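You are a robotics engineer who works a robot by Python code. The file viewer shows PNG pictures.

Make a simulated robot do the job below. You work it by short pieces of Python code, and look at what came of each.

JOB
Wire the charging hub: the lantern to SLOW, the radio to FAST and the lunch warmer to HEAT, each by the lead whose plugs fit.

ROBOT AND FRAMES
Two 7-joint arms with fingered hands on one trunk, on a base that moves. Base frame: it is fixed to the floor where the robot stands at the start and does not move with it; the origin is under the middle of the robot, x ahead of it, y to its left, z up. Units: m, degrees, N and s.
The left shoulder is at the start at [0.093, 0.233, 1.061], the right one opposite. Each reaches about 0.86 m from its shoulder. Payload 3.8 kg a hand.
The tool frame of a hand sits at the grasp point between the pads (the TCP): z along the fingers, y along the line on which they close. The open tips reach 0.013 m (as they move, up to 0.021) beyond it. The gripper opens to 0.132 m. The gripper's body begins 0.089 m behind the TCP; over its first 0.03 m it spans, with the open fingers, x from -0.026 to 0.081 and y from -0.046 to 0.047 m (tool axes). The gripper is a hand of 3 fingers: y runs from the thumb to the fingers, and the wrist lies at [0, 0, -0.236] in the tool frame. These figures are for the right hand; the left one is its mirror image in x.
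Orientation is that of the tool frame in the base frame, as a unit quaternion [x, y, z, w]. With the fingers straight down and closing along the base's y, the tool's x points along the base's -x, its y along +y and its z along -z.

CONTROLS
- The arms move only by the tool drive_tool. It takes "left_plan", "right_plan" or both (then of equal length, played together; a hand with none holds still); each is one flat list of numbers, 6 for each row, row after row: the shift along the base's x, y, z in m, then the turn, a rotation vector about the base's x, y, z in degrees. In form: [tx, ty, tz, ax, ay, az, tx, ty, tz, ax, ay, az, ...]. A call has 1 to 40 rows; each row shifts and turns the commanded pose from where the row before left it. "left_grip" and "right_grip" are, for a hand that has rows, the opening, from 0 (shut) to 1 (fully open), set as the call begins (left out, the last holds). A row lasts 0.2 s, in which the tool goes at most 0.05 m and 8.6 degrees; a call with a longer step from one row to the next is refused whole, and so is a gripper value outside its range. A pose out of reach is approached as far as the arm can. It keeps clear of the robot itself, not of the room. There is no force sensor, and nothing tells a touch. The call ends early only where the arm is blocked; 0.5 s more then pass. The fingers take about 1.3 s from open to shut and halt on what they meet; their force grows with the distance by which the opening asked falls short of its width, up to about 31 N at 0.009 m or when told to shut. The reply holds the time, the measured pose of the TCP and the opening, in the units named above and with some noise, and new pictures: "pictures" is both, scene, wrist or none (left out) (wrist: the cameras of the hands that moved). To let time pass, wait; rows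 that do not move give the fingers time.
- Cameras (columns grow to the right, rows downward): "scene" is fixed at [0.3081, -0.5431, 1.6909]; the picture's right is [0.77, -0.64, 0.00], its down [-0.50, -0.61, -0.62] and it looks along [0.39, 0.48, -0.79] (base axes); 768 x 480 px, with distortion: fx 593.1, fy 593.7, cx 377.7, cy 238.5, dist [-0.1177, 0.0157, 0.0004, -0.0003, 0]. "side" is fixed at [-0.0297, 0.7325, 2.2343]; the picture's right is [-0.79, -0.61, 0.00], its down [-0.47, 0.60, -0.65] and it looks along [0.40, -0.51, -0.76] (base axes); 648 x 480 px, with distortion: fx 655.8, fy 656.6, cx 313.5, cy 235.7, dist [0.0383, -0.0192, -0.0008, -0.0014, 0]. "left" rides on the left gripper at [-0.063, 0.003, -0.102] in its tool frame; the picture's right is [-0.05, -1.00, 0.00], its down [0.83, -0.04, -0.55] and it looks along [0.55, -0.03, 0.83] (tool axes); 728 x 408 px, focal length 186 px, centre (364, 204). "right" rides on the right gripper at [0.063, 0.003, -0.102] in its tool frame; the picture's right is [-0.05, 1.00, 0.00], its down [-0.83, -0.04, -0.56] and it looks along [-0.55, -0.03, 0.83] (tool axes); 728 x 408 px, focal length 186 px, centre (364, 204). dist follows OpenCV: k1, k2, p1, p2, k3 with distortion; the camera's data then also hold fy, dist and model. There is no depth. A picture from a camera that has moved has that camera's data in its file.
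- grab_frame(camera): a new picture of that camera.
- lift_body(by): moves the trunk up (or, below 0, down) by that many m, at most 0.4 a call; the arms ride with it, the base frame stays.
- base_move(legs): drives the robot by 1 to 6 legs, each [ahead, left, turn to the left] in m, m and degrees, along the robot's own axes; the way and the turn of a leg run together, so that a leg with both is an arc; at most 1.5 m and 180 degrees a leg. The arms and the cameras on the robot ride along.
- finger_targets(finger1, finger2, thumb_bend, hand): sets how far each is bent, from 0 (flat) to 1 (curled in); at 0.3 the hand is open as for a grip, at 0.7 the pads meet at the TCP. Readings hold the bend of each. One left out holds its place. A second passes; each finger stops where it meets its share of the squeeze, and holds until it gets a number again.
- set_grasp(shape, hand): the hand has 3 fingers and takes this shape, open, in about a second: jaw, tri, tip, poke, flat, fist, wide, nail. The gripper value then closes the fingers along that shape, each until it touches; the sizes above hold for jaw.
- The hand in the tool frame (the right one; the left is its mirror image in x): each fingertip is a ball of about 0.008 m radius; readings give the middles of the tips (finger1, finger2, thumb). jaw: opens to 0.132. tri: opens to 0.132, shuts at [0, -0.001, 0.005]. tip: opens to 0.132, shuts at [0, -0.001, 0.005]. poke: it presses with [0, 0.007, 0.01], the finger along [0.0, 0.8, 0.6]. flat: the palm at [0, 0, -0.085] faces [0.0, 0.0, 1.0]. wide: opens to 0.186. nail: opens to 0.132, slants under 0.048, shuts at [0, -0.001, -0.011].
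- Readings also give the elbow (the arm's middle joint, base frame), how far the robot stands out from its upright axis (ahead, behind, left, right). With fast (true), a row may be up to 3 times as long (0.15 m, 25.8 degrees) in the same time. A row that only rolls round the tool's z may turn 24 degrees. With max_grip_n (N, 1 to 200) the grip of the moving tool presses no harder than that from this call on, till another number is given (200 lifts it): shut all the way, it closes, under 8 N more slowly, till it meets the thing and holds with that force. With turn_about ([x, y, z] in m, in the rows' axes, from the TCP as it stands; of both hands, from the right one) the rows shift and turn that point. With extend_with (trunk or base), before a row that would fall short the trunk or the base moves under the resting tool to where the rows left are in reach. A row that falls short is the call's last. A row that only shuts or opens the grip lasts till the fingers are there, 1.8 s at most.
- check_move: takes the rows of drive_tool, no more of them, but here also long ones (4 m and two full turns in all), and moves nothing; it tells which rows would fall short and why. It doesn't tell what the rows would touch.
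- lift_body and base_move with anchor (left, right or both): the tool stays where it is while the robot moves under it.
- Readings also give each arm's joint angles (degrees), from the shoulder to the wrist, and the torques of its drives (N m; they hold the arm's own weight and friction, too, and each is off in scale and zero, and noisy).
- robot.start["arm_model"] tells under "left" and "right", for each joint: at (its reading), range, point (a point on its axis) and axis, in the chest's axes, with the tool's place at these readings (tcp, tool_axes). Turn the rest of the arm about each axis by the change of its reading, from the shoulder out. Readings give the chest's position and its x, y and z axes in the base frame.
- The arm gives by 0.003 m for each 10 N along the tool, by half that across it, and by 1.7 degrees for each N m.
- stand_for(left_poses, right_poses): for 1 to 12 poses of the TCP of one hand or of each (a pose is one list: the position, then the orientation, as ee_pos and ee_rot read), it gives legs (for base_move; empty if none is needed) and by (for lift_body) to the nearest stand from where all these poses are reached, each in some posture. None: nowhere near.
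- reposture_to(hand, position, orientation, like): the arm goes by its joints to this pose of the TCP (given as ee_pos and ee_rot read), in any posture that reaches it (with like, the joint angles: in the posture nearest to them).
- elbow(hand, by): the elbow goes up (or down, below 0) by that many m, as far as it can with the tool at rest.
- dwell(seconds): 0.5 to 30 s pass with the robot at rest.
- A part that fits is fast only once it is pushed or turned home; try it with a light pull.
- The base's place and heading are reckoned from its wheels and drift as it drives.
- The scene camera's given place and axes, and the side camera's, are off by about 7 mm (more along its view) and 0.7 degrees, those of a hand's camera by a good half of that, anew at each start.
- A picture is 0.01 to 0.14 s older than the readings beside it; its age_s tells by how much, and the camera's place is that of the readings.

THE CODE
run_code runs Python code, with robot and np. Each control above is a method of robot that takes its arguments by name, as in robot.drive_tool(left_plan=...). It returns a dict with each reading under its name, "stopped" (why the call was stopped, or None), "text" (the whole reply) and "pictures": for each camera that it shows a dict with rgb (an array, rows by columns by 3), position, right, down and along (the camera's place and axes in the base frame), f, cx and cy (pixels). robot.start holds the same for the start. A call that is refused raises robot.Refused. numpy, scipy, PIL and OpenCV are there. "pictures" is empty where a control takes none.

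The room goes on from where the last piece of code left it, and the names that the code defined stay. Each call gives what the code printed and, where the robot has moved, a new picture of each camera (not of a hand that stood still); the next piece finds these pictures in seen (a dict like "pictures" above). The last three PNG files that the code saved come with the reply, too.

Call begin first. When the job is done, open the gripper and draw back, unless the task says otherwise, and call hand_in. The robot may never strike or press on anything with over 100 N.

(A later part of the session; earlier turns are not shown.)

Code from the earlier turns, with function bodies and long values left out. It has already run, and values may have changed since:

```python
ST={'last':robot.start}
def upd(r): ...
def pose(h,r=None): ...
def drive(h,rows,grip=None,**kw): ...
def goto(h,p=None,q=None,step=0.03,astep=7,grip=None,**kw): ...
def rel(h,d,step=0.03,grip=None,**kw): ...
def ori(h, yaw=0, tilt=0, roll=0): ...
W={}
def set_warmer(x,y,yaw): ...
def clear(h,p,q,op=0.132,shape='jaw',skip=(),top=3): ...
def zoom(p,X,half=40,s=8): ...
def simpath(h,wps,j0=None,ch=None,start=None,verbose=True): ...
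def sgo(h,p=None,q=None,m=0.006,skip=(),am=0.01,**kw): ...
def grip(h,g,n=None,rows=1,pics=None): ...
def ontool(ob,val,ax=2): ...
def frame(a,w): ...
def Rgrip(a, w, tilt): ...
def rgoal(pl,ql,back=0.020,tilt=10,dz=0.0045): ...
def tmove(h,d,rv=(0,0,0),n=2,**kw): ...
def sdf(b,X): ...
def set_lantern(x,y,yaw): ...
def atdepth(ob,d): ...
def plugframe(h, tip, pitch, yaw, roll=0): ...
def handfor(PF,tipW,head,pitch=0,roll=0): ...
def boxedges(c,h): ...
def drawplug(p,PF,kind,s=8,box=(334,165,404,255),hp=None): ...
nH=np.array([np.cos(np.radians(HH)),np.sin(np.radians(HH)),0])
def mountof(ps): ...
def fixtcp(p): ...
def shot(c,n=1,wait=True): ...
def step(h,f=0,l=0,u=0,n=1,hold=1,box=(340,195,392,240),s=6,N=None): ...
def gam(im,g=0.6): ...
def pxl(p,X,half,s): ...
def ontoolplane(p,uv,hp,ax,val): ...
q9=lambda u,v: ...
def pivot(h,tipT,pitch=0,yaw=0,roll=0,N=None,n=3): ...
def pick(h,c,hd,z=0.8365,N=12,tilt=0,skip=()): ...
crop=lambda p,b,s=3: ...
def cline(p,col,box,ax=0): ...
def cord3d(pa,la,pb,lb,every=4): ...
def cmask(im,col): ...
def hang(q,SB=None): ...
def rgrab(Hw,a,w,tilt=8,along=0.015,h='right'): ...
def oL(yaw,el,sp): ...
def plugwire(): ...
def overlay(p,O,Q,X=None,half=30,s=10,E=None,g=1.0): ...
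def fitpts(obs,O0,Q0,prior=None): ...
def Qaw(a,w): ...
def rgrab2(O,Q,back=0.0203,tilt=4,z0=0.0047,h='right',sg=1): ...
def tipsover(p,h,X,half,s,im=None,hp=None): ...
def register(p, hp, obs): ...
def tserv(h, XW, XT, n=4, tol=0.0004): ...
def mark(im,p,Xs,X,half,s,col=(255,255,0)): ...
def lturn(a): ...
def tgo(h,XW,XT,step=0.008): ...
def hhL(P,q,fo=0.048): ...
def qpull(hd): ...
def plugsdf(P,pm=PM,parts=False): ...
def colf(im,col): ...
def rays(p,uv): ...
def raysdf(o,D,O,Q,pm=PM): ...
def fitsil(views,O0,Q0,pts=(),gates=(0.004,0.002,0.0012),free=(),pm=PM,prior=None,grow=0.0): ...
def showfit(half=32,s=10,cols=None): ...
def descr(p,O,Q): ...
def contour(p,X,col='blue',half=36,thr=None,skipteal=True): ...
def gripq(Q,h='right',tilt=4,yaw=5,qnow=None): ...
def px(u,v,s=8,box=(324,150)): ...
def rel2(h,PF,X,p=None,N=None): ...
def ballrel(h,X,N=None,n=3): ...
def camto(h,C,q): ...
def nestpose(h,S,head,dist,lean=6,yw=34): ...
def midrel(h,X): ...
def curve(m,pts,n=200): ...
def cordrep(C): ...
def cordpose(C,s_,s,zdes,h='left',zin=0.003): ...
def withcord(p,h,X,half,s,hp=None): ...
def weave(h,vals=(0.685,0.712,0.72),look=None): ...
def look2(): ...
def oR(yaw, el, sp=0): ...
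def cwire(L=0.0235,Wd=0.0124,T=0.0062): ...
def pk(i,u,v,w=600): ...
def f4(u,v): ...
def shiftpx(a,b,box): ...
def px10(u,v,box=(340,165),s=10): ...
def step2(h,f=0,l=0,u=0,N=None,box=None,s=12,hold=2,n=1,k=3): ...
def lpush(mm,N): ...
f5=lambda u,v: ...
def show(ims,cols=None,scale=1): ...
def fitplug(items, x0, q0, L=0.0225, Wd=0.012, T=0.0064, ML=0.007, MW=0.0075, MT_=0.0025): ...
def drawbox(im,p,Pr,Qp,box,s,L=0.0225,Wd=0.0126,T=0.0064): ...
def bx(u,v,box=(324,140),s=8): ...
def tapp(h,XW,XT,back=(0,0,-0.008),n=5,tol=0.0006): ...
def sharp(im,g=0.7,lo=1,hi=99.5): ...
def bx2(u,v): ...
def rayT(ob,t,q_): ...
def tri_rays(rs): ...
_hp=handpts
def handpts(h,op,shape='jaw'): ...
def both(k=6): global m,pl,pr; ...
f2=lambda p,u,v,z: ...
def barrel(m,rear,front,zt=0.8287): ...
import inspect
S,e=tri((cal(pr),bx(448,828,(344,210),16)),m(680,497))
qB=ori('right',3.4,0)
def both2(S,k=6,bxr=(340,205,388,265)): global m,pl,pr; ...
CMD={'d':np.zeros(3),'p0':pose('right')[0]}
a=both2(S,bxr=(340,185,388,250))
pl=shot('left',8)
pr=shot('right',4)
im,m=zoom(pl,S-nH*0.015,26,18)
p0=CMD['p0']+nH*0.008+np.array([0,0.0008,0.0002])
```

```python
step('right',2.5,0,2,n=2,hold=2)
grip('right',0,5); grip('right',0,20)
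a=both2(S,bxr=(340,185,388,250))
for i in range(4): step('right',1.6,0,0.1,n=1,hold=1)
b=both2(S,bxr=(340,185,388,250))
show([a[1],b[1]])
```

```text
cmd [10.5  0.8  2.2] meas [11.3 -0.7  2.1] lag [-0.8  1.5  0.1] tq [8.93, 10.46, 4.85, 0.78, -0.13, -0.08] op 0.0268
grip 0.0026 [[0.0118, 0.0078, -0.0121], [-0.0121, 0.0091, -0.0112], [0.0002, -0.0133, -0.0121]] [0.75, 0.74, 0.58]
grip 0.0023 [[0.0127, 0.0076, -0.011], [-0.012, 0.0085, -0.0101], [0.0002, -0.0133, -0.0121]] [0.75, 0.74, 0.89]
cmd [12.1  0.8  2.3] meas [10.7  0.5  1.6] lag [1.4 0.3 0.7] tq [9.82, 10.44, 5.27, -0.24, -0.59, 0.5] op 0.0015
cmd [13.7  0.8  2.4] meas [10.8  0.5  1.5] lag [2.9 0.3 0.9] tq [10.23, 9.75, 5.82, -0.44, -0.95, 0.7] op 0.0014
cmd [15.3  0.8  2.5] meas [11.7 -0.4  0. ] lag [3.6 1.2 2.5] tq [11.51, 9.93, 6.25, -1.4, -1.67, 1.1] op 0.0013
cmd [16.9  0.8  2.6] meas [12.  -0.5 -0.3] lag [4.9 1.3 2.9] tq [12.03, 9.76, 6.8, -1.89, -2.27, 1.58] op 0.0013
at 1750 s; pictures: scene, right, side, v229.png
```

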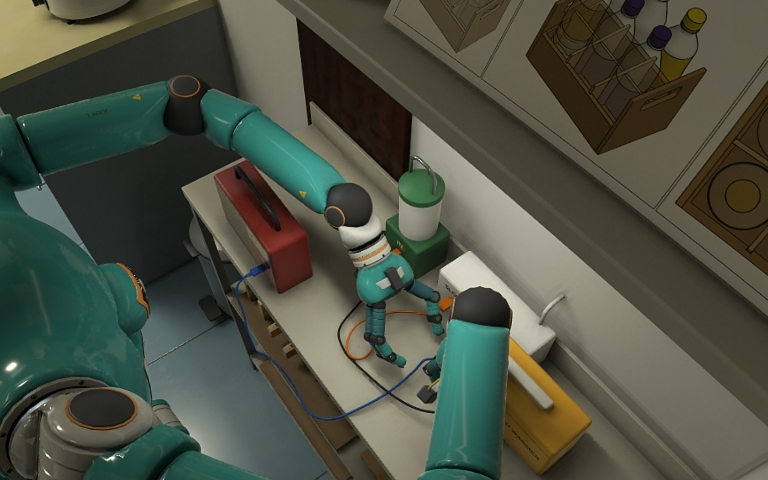

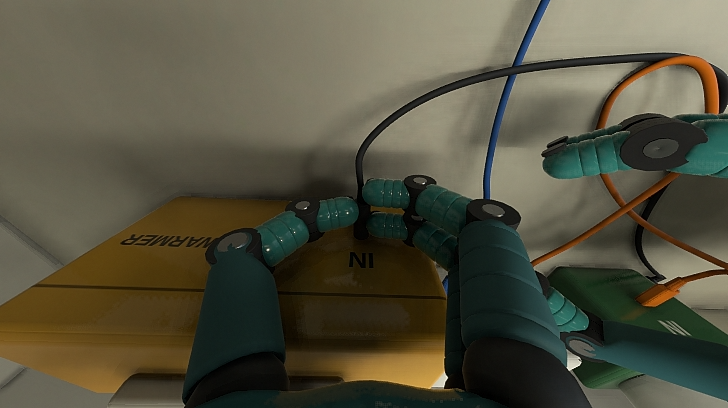

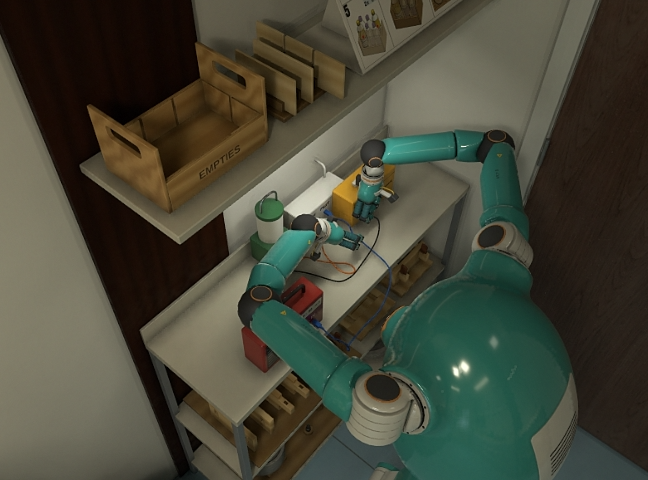

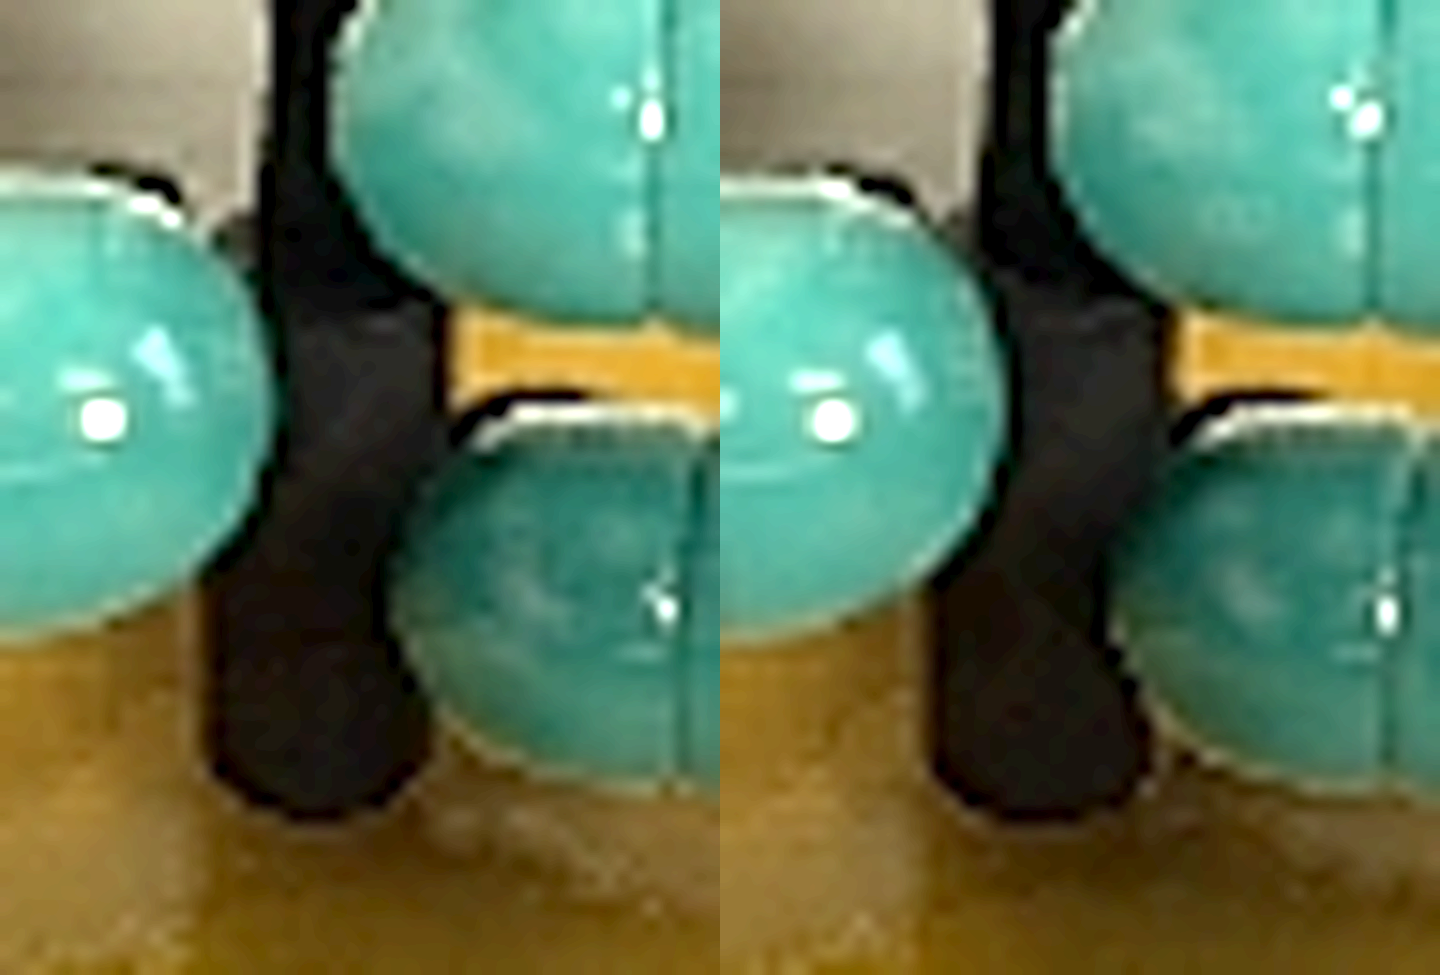

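```python
step('right',-3,0,0,n=1,hold=1); step('right',-3,0,0,n=1,hold=1); step('right',-1.5,0,0,n=1,hold=1); step('right',-1.2,0,0,n=1,hold=2)
a=both2(S,bxr=(340,195,388,270))
step('right',3,0,0,n=1,hold=1); step('right',3,0,0,n=1,hold=1); step('right',2,0,0,n=1,hold=1)
b=both2(S,bxr=(340,195,388,270))
step('right',-3,0,0,n=1,hold=1); step('right',-2,0,0,n=1,hold=1)
grip('right',0.2,5)
rel('right',(-0.010,0,0.0)); rel('right',(0,0,0.04))
sgo('left',(0.642,-0.250,0.870),ori('left',-92,45),step=0.01)
pl=shot('left',8)
im,m=zoom(pl,S-nH*0.015,26,18)
show([a[1],b[1]],scale=0.7); show([sharp(im)],scale=0.8)
```

```text
cmd [13.9  0.8  2.6] meas [12.  -0.5 -0.3] lag [1.9 1.3 2.9] tq [10.52, 10.23, 6.1, -1.8, -1.47, 1.03] op 0.0015
cmd [10.9  0.8  2.6] meas [11.9 -0.5  0.1] lag [-1.   1.3  2.5] tq [9.81, 9.26, 5.83, 0.18, -0.21, 0.3] op 0.0014
cmd [9.4 0.8 2.6] meas [10.1  0.3  2. ] lag [-0.7  0.5  0.6] tq [9.58, 9.69, 4.96, 0.56, 0.51, -0.2] op 0.001
cmd [8.2 0.8 2.6] meas [9.7 0.1 2. ] lag [-1.5  0.7  0.6] tq [8.25, 10.19, 4.51, 1.95, 0.85, -0.65] op 0.0012
cmd [11.2  0.8  2.6] meas [11.   0.9  1.7] lag [ 0.2 -0.1  0.9] tq [9.48, 10.64, 4.78, 0.74, 0.14, -0.2] op 0.0011
cmd [14.2  0.8  2.6] meas [11.   0.8  1.6] lag [3.2 0.  1. ] tq [10.23, 10.03, 5.79, -0.46, -0.91, 0.6] op 0.0011
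cmd [16.2  0.8  2.6] meas [11.3  0.9  1.5] lag [ 4.9 -0.1  1.1] tq [11.27, 9.09, 5.97, -1.46, -1.45, 1.0] op 0.001
cmd [13.2  0.8  2.6] meas [11.4  0.9  1.4] lag [ 1.8 -0.1  1.2] tq [10.61, 9.33, 5.7, -1.02, -0.99, 0.71] op 0.001
cmd [11.2  0.8  2.6] meas [11.3  1.1  1.6] lag [-0.1 -0.3  1. ] tq [10.69, 9.3, 5.93, 0.23, -0.11, 0.44] op 0.0005
grip 0.0252 [[0.0121, 0.0211, -0.0102], [-0.0118, 0.0204, -0.0103], [0.0003, -0.0223, -0.0121]] [0.67, 0.67, 0.51]
at 1762 s; pictures: scene, right, left, side, v230.png, v231.png
```

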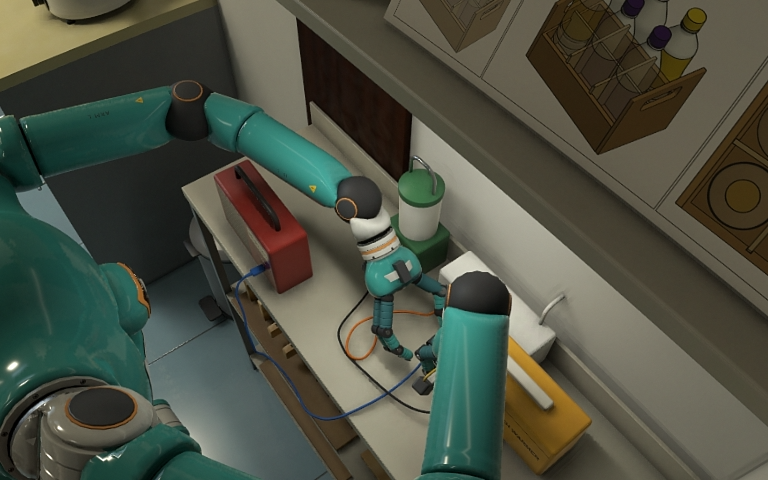

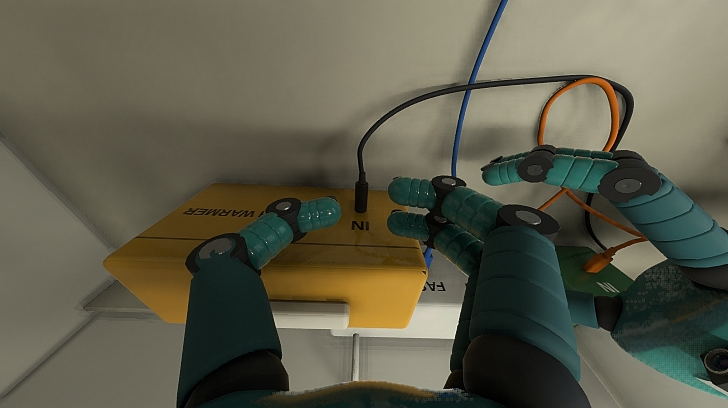

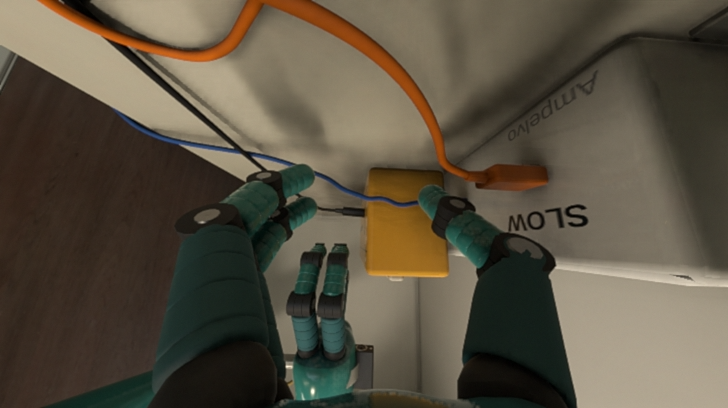

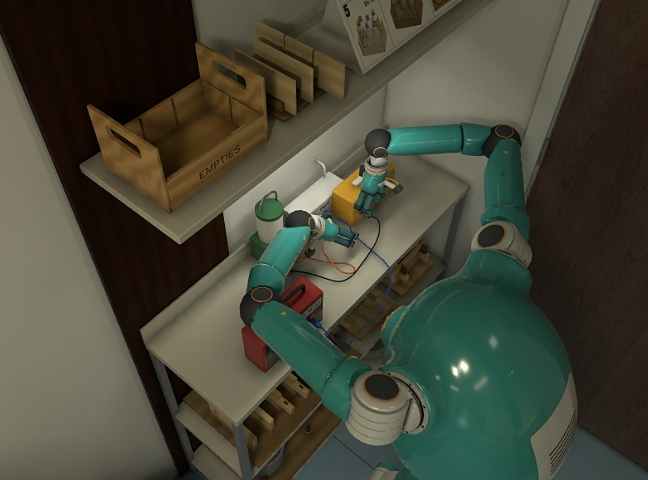

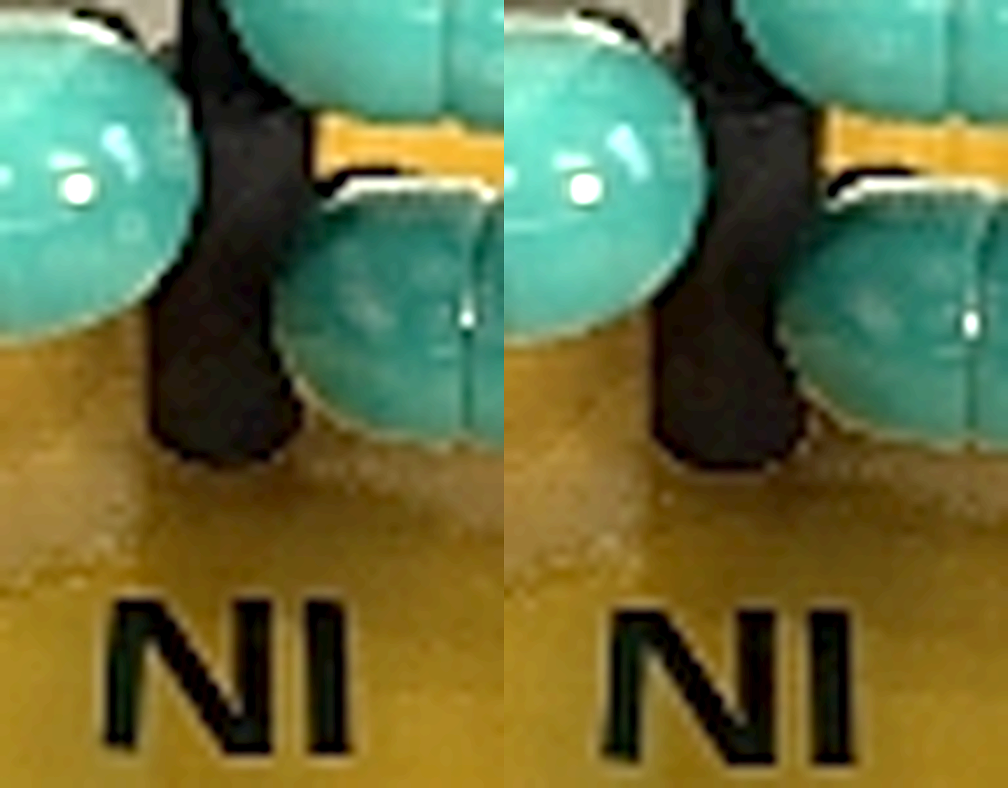

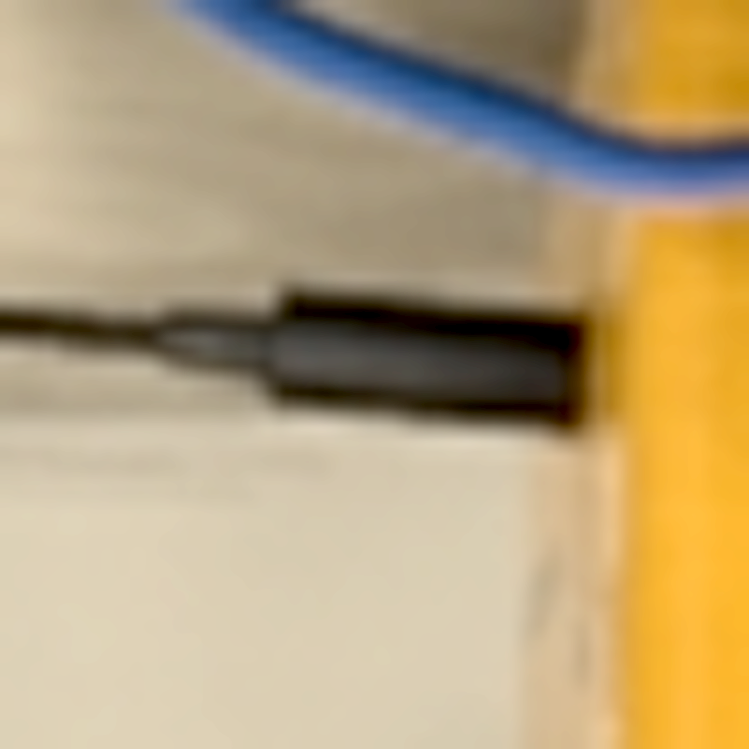

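```python
for p in [(0.625,-0.24,0.91),(0.61,-0.20,1.0),(0.60,-0.05,1.08),(0.62,0.12,1.10)]: sgo('left',p,ori('left',-90,45))
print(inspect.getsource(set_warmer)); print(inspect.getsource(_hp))
am=robot.start['arm_model']['right']; print(type(am), am.keys() if isinstance(am,dict) else None)
print(am)
```

```text
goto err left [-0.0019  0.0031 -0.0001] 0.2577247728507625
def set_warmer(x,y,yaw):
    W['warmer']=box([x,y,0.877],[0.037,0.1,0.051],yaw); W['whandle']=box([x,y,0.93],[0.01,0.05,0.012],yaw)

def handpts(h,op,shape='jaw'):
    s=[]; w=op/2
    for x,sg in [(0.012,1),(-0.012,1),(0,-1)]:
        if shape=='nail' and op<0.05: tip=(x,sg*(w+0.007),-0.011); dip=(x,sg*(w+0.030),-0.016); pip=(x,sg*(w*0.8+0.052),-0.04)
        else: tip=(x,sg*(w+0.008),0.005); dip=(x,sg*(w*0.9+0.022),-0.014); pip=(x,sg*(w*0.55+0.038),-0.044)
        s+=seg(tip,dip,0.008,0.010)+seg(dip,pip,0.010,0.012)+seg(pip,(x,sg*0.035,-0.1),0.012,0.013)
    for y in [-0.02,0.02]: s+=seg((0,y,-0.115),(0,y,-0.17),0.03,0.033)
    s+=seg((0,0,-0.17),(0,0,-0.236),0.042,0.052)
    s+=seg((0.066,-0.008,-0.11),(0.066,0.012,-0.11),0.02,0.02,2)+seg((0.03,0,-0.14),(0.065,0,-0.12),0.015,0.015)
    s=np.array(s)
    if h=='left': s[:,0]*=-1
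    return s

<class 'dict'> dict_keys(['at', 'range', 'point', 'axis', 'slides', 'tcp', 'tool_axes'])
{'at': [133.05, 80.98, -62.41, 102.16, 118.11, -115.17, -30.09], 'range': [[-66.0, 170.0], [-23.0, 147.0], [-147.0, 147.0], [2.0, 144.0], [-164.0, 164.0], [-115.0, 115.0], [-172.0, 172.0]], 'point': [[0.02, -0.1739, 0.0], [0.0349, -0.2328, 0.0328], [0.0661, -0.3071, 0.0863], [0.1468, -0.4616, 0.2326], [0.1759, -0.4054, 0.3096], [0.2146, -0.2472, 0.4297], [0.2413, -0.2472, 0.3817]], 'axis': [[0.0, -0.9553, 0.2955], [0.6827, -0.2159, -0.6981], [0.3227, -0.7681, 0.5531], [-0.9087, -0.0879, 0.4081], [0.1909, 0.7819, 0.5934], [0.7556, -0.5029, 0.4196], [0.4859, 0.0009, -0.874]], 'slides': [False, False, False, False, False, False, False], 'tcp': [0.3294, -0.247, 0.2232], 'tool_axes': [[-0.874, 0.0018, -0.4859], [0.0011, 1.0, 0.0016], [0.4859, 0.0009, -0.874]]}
at 1767 s; pictures: scene, left, side
```

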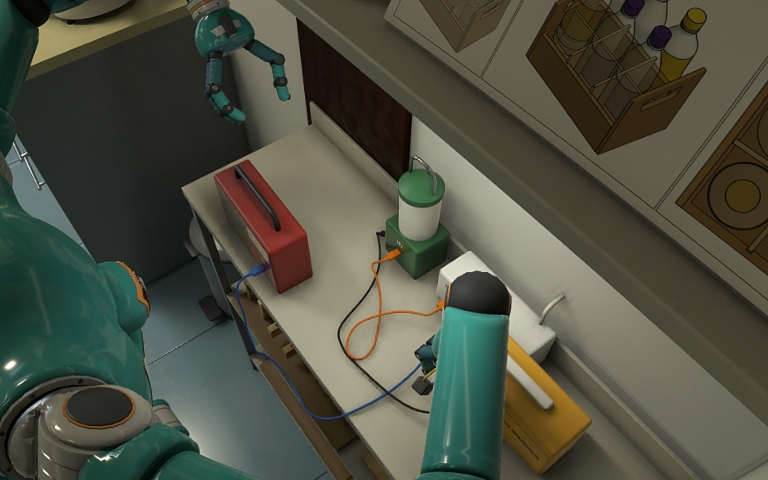

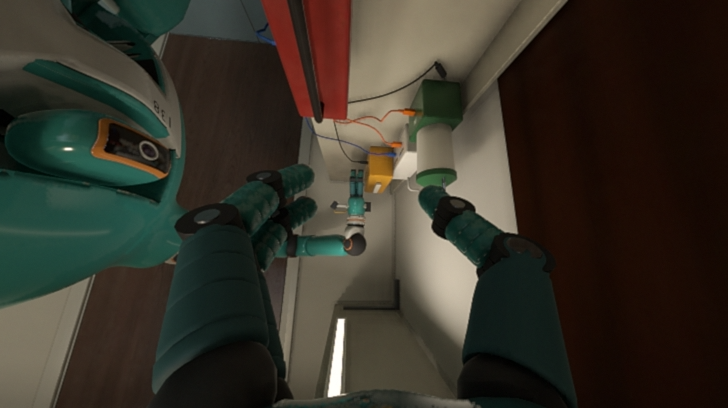

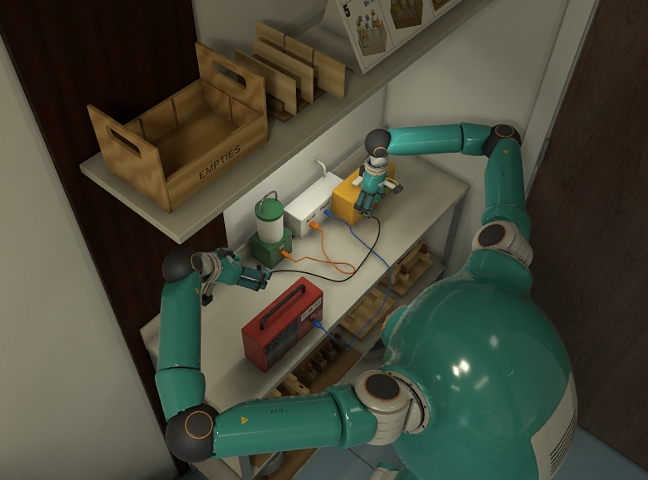

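```python
sgo('right',(0.59,-0.36,0.985),ori('right',-2,0),skip=('warmer',))
upd(robot.set_grasp(shape='jaw',hand='right'))
sgo('right',(0.63,-0.41,1.0),ori('right',-60,0),grip=0.85)
sgo('right',(0.678,-0.441,0.97),ori('right',-91.9,0))
print(clear('right',(0.678,-0.441,0.893),ori('right',-91.9,0),0.112,'jaw'))
pr=shot('right',3)
show([pr['rgb']],scale=2)
```

```text
goto err right [-0.0026  0.001   0.0024] 0.16813371302545682
[(0.0189, 'warmer'), (0.0345, 'hub'), (0.0352, 'whandle')]
at 1773 s; pictures: scene, right, side, v232.png
```

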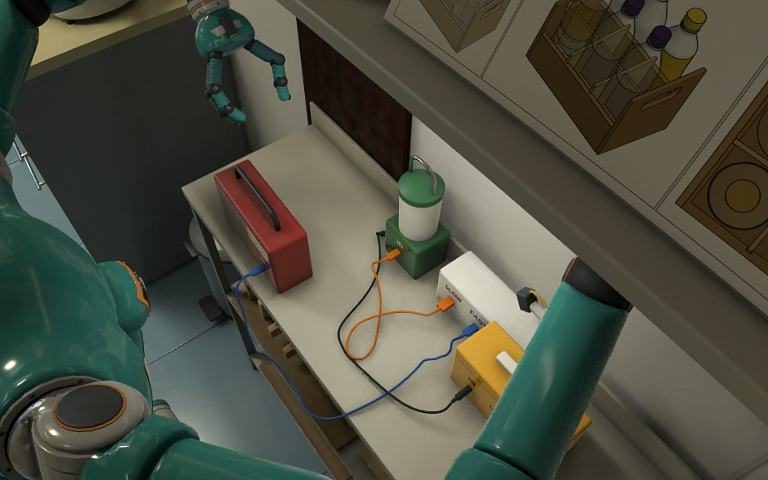

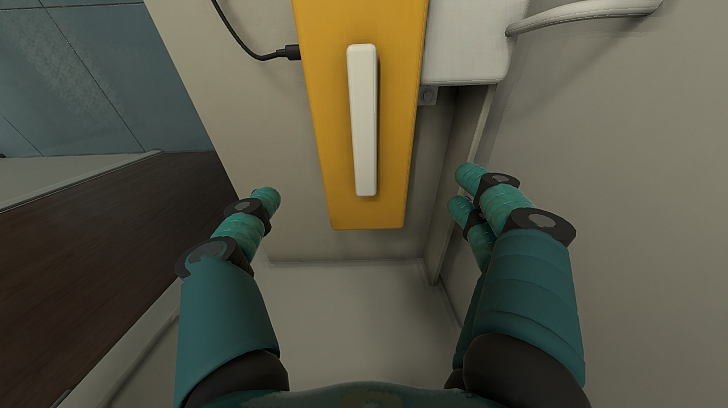

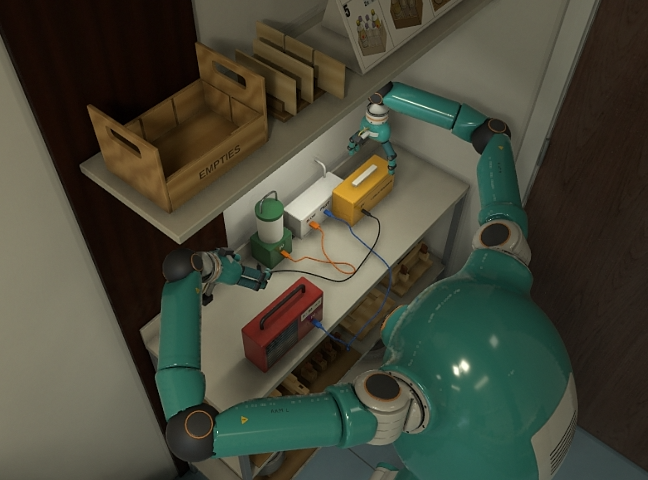

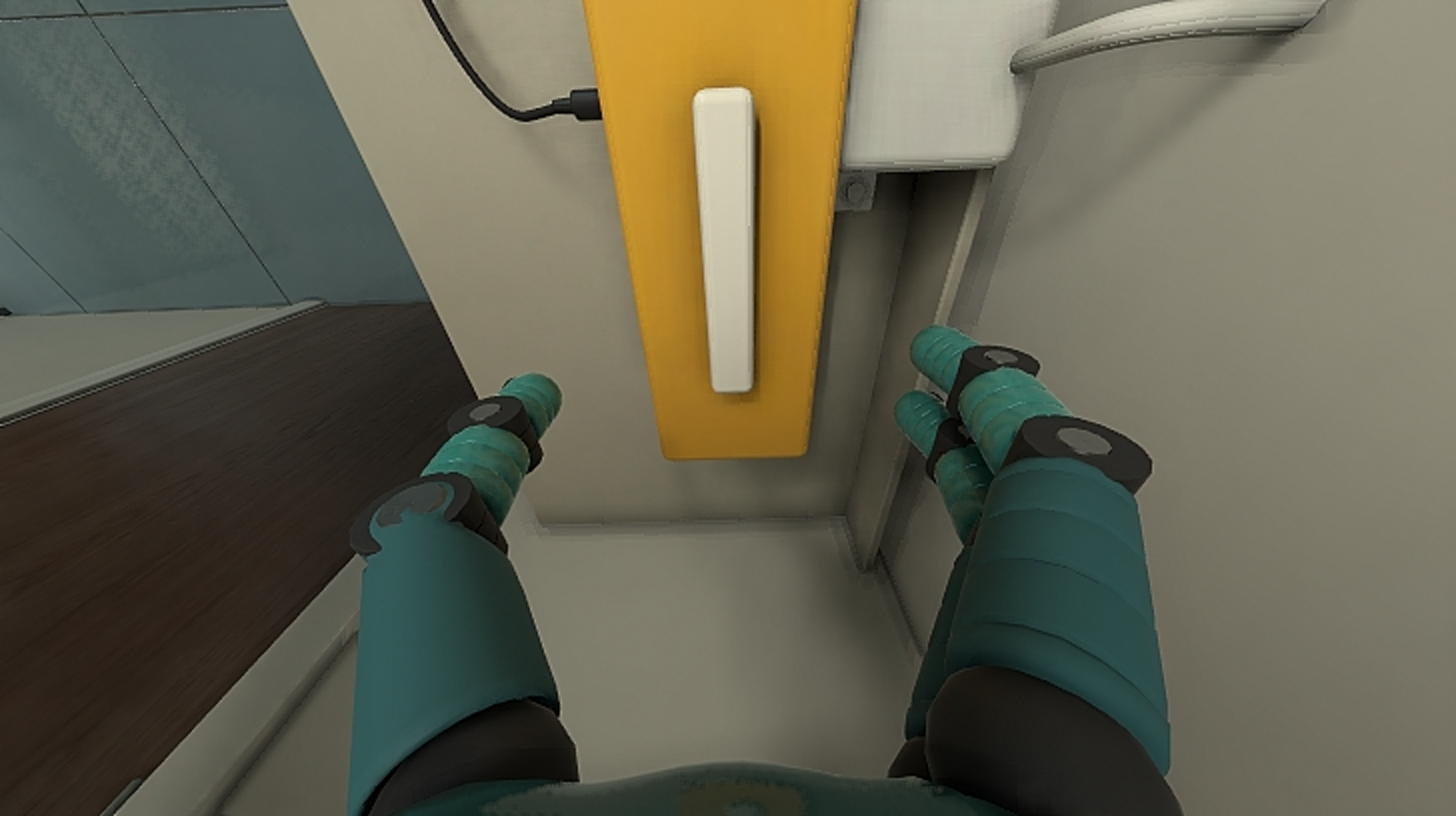

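```python
qW=ori('right',-91.9,0)
sgo('right',(0.678,-0.441,0.893),qW,step=0.012)
simpath('right',[(np.array((0.65,-0.445,0.893)),qW),(np.array((0.60,-0.515,0.893)),qW)])
grip('right',0,22)
p0=pose('right')[0]; print(p0,ST['last']['right_joint torques'])
r=drive('right',[[-0.004,-0.001,0,0,0,0]]*7+[[0]*6]); print(pose('right')[0]-p0,r['right_joint torques'],r['right_opening'])
```

```text
right [ 0.65  -0.445  0.893] j [ 78.  87. -58.  88.  95. -86.  23.] err 0.000 arm (0.07, 'rwall') hand [(-0.0395, 'warmer')] elb [ 0.36 -0.52  1.15]
right [ 0.6   -0.515  0.893] j [ 71.  99. -58.  90. 101. -80.  13.] err 0.000 arm (0.05, 'rwall') hand [(-0.01, 'warmer')] elb [ 0.31 -0.54  1.18]
grip 0.0712 [[0.0123, 0.042, 0.0051], [-0.012, 0.0421, 0.0057], [0.0003, -0.0467, 0.0036]] [0.49, 0.49, 0.48]
[ 0.6792 -0.4408  0.8931] [9.67, 12.02, 4.9, 0.68, 0.0, -0.2, 0.11]
[-0.025  -0.0071  0.0001] [7.78, 13.61, 4.33, 0.64, 0.32, -1.03, -0.03] 0.0717
at 1780 s; pictures: scene, right, side
```

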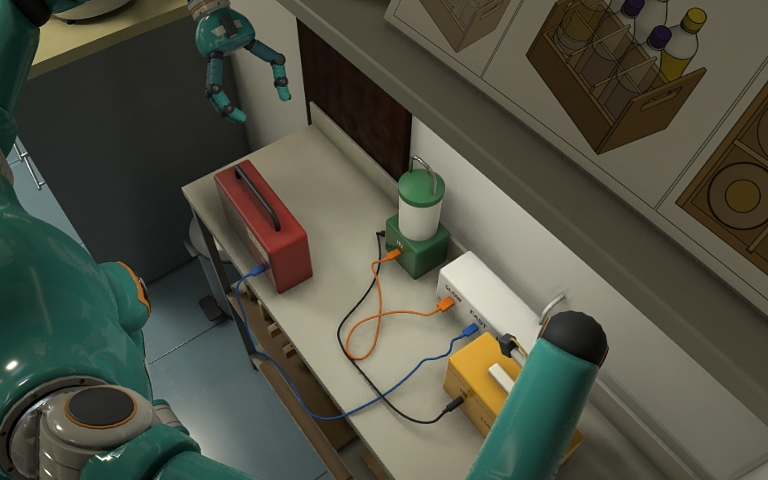

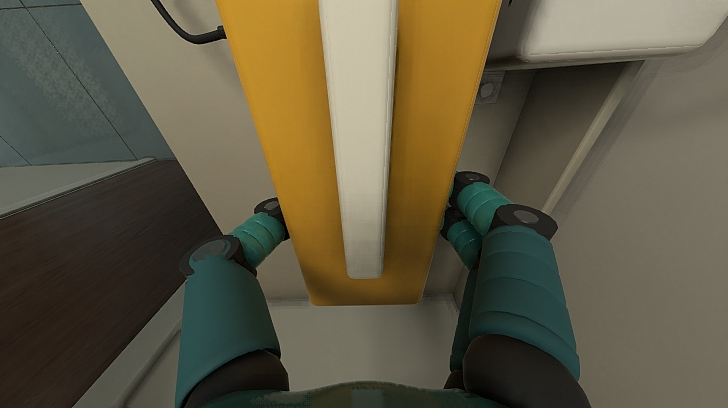

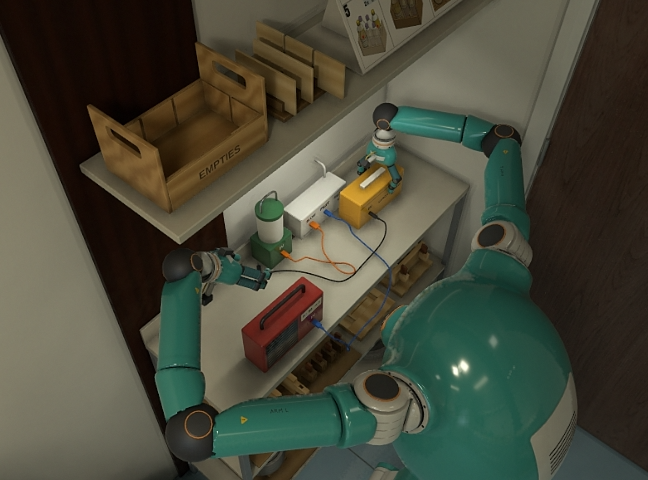

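```python
r=drive('right',[[-0.003,-0.004,0,0,0,0]]*16+[[0]*6]); print(pose('right')[0]-p0,r['right_joint torques'],r['right_opening'])
pd=shot('side',2); ps=shot('scene',2)
show([zoom(pd,(0.64,-0.2,0.83),110,4)[0],zoom(ps,(0.64,-0.2,0.83),130,4)[0]],scale=0.95)
```

```text
[-0.0737 -0.0674  0.0007] [5.18, 17.81, 3.52, -2.5, -1.45, -0.92, 0.01] 0.0717
at 1784 s; pictures: scene, right, side, v233.png
```

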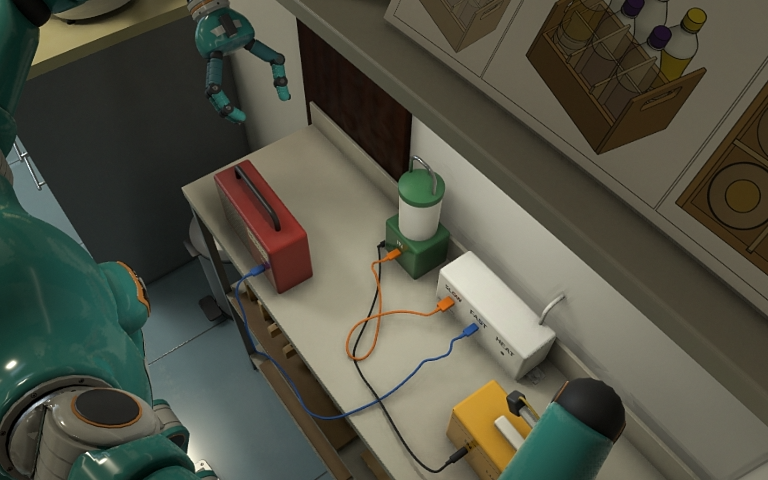

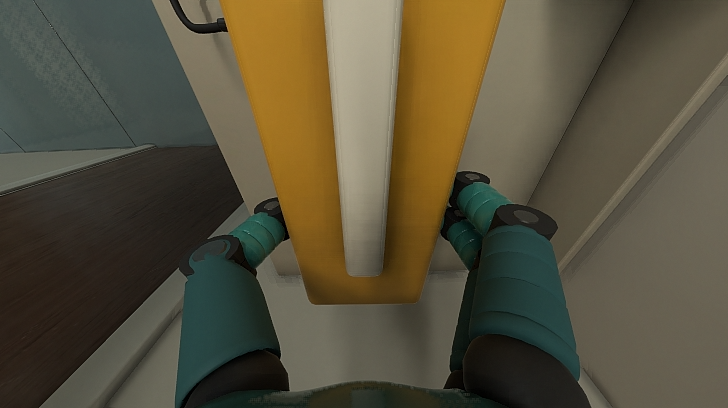

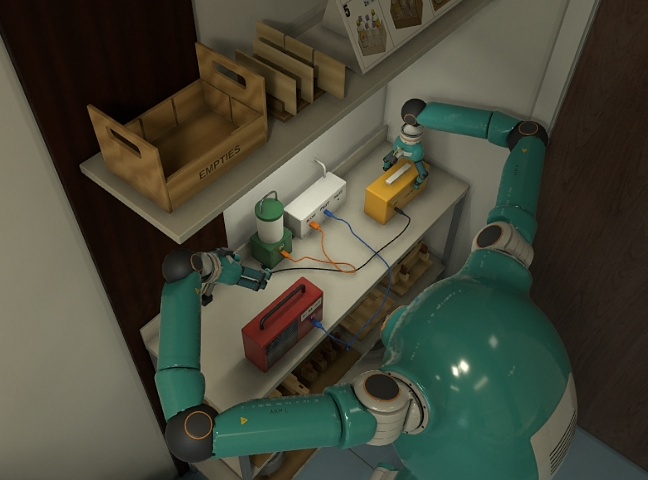

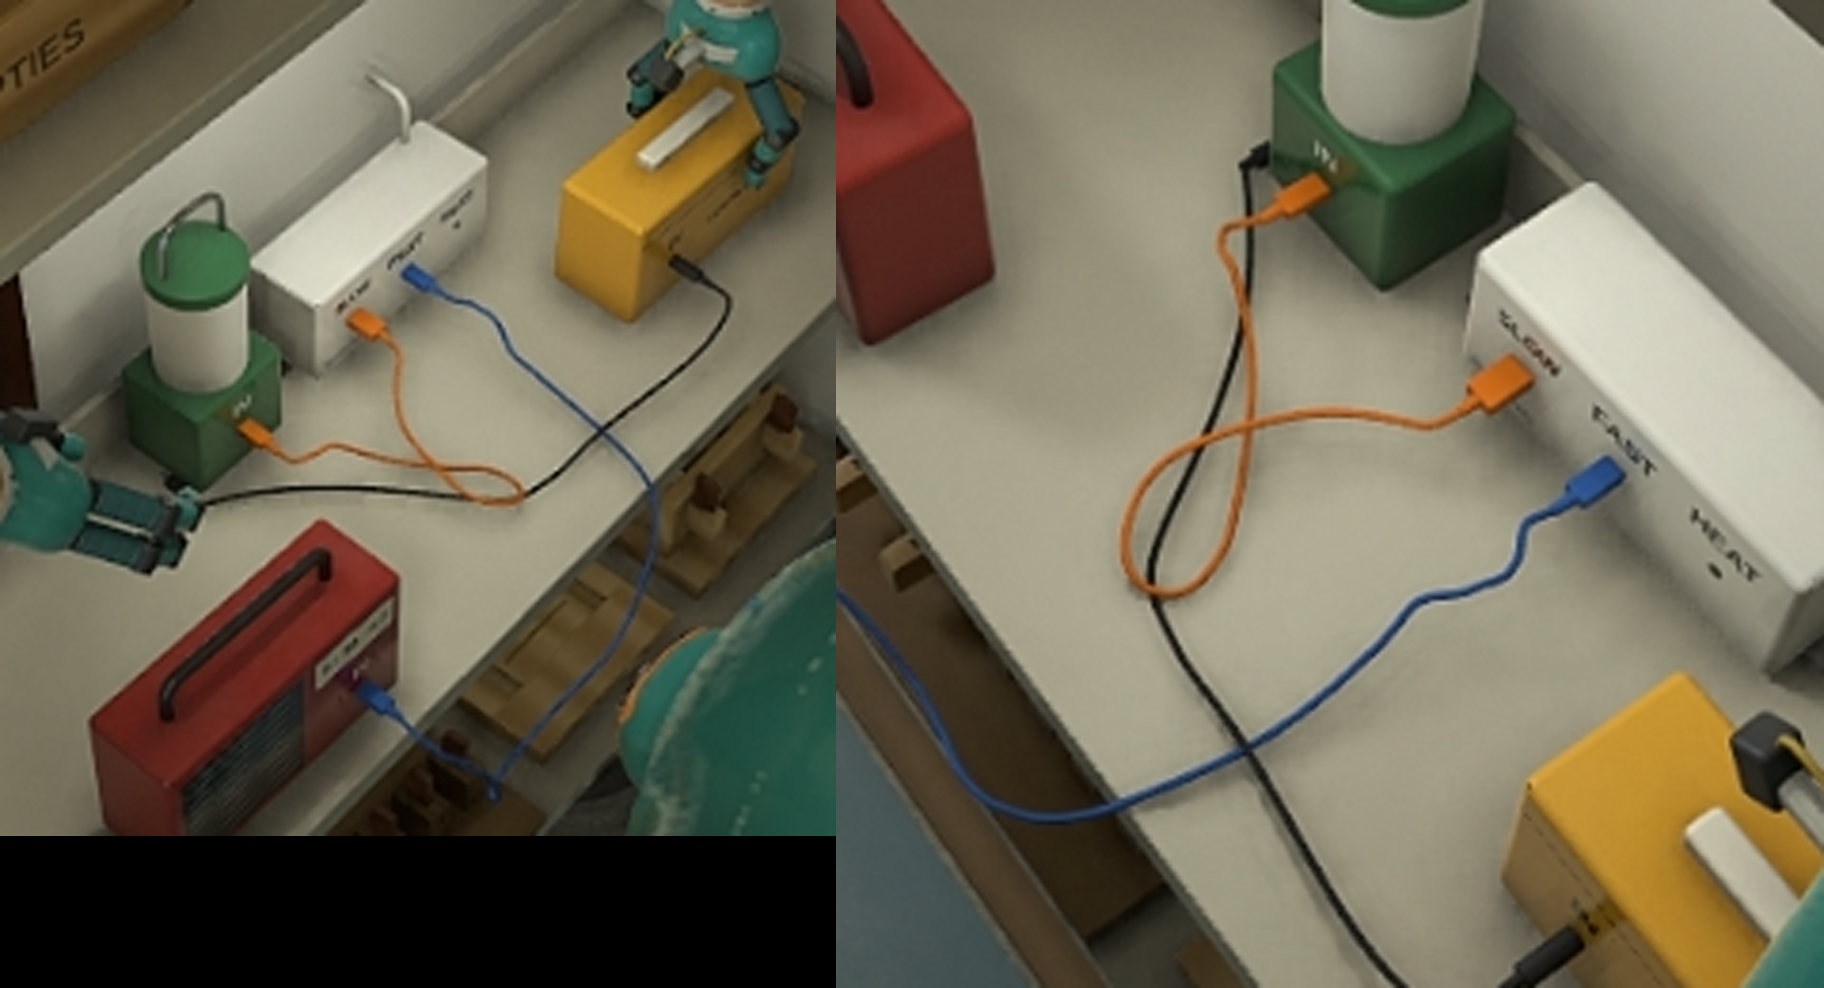

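```python
r=drive('right',[[0.002,0.003,0,0,0,0],[0]*6]); print(pose('right')[0],r['right_joint torques'])
grip('right',0.85,22)
pW=pose('right')[0].copy(); set_warmer(pW[0]+0.0009,pW[1]+0.027,-1.9); print('warmer at',W['warmer'])
sgo('right',(pW[0],pW[1],1.0),qW,step=0.015,skip=('warmer',))
sgo('left',(0.62,0.25,1.10),ori('left',-90,45))
sgo('right',(0.60,-0.36,1.0),ori('right',-30,0),grip=0.3)
sgo('right',(0.62,-0.347,0.97),ori('right',-2,0))
pH1=shot('right',4)
sgo('right',(0.62,-0.15,0.97),ori('right',10,0))
pr=shot('right',3); show([pr['rgb']],scale=2); show([pH1['rgb']],scale=2)
```

```text
[ 0.607  -0.5086  0.8926] [6.72, 14.83, 3.9, -1.92, -0.97, -0.47, 0.04]
grip 0.113 [[0.0122, 0.0633, 0.0049], [-0.0125, 0.0634, 0.0057], [-0.0002, -0.065, 0.0046]] [0.36, 0.36, 0.36]
warmer at (array([ 0.6071, -0.4824,  0.877 ]), array([0.037, 0.1  , 0.051]), -1.9)
goto err right [-0.0028 -0.0011 -0.0008] 0.4294901601426042
at 1797 s; pictures: scene, right, left, side, v234.png, v235.png
```

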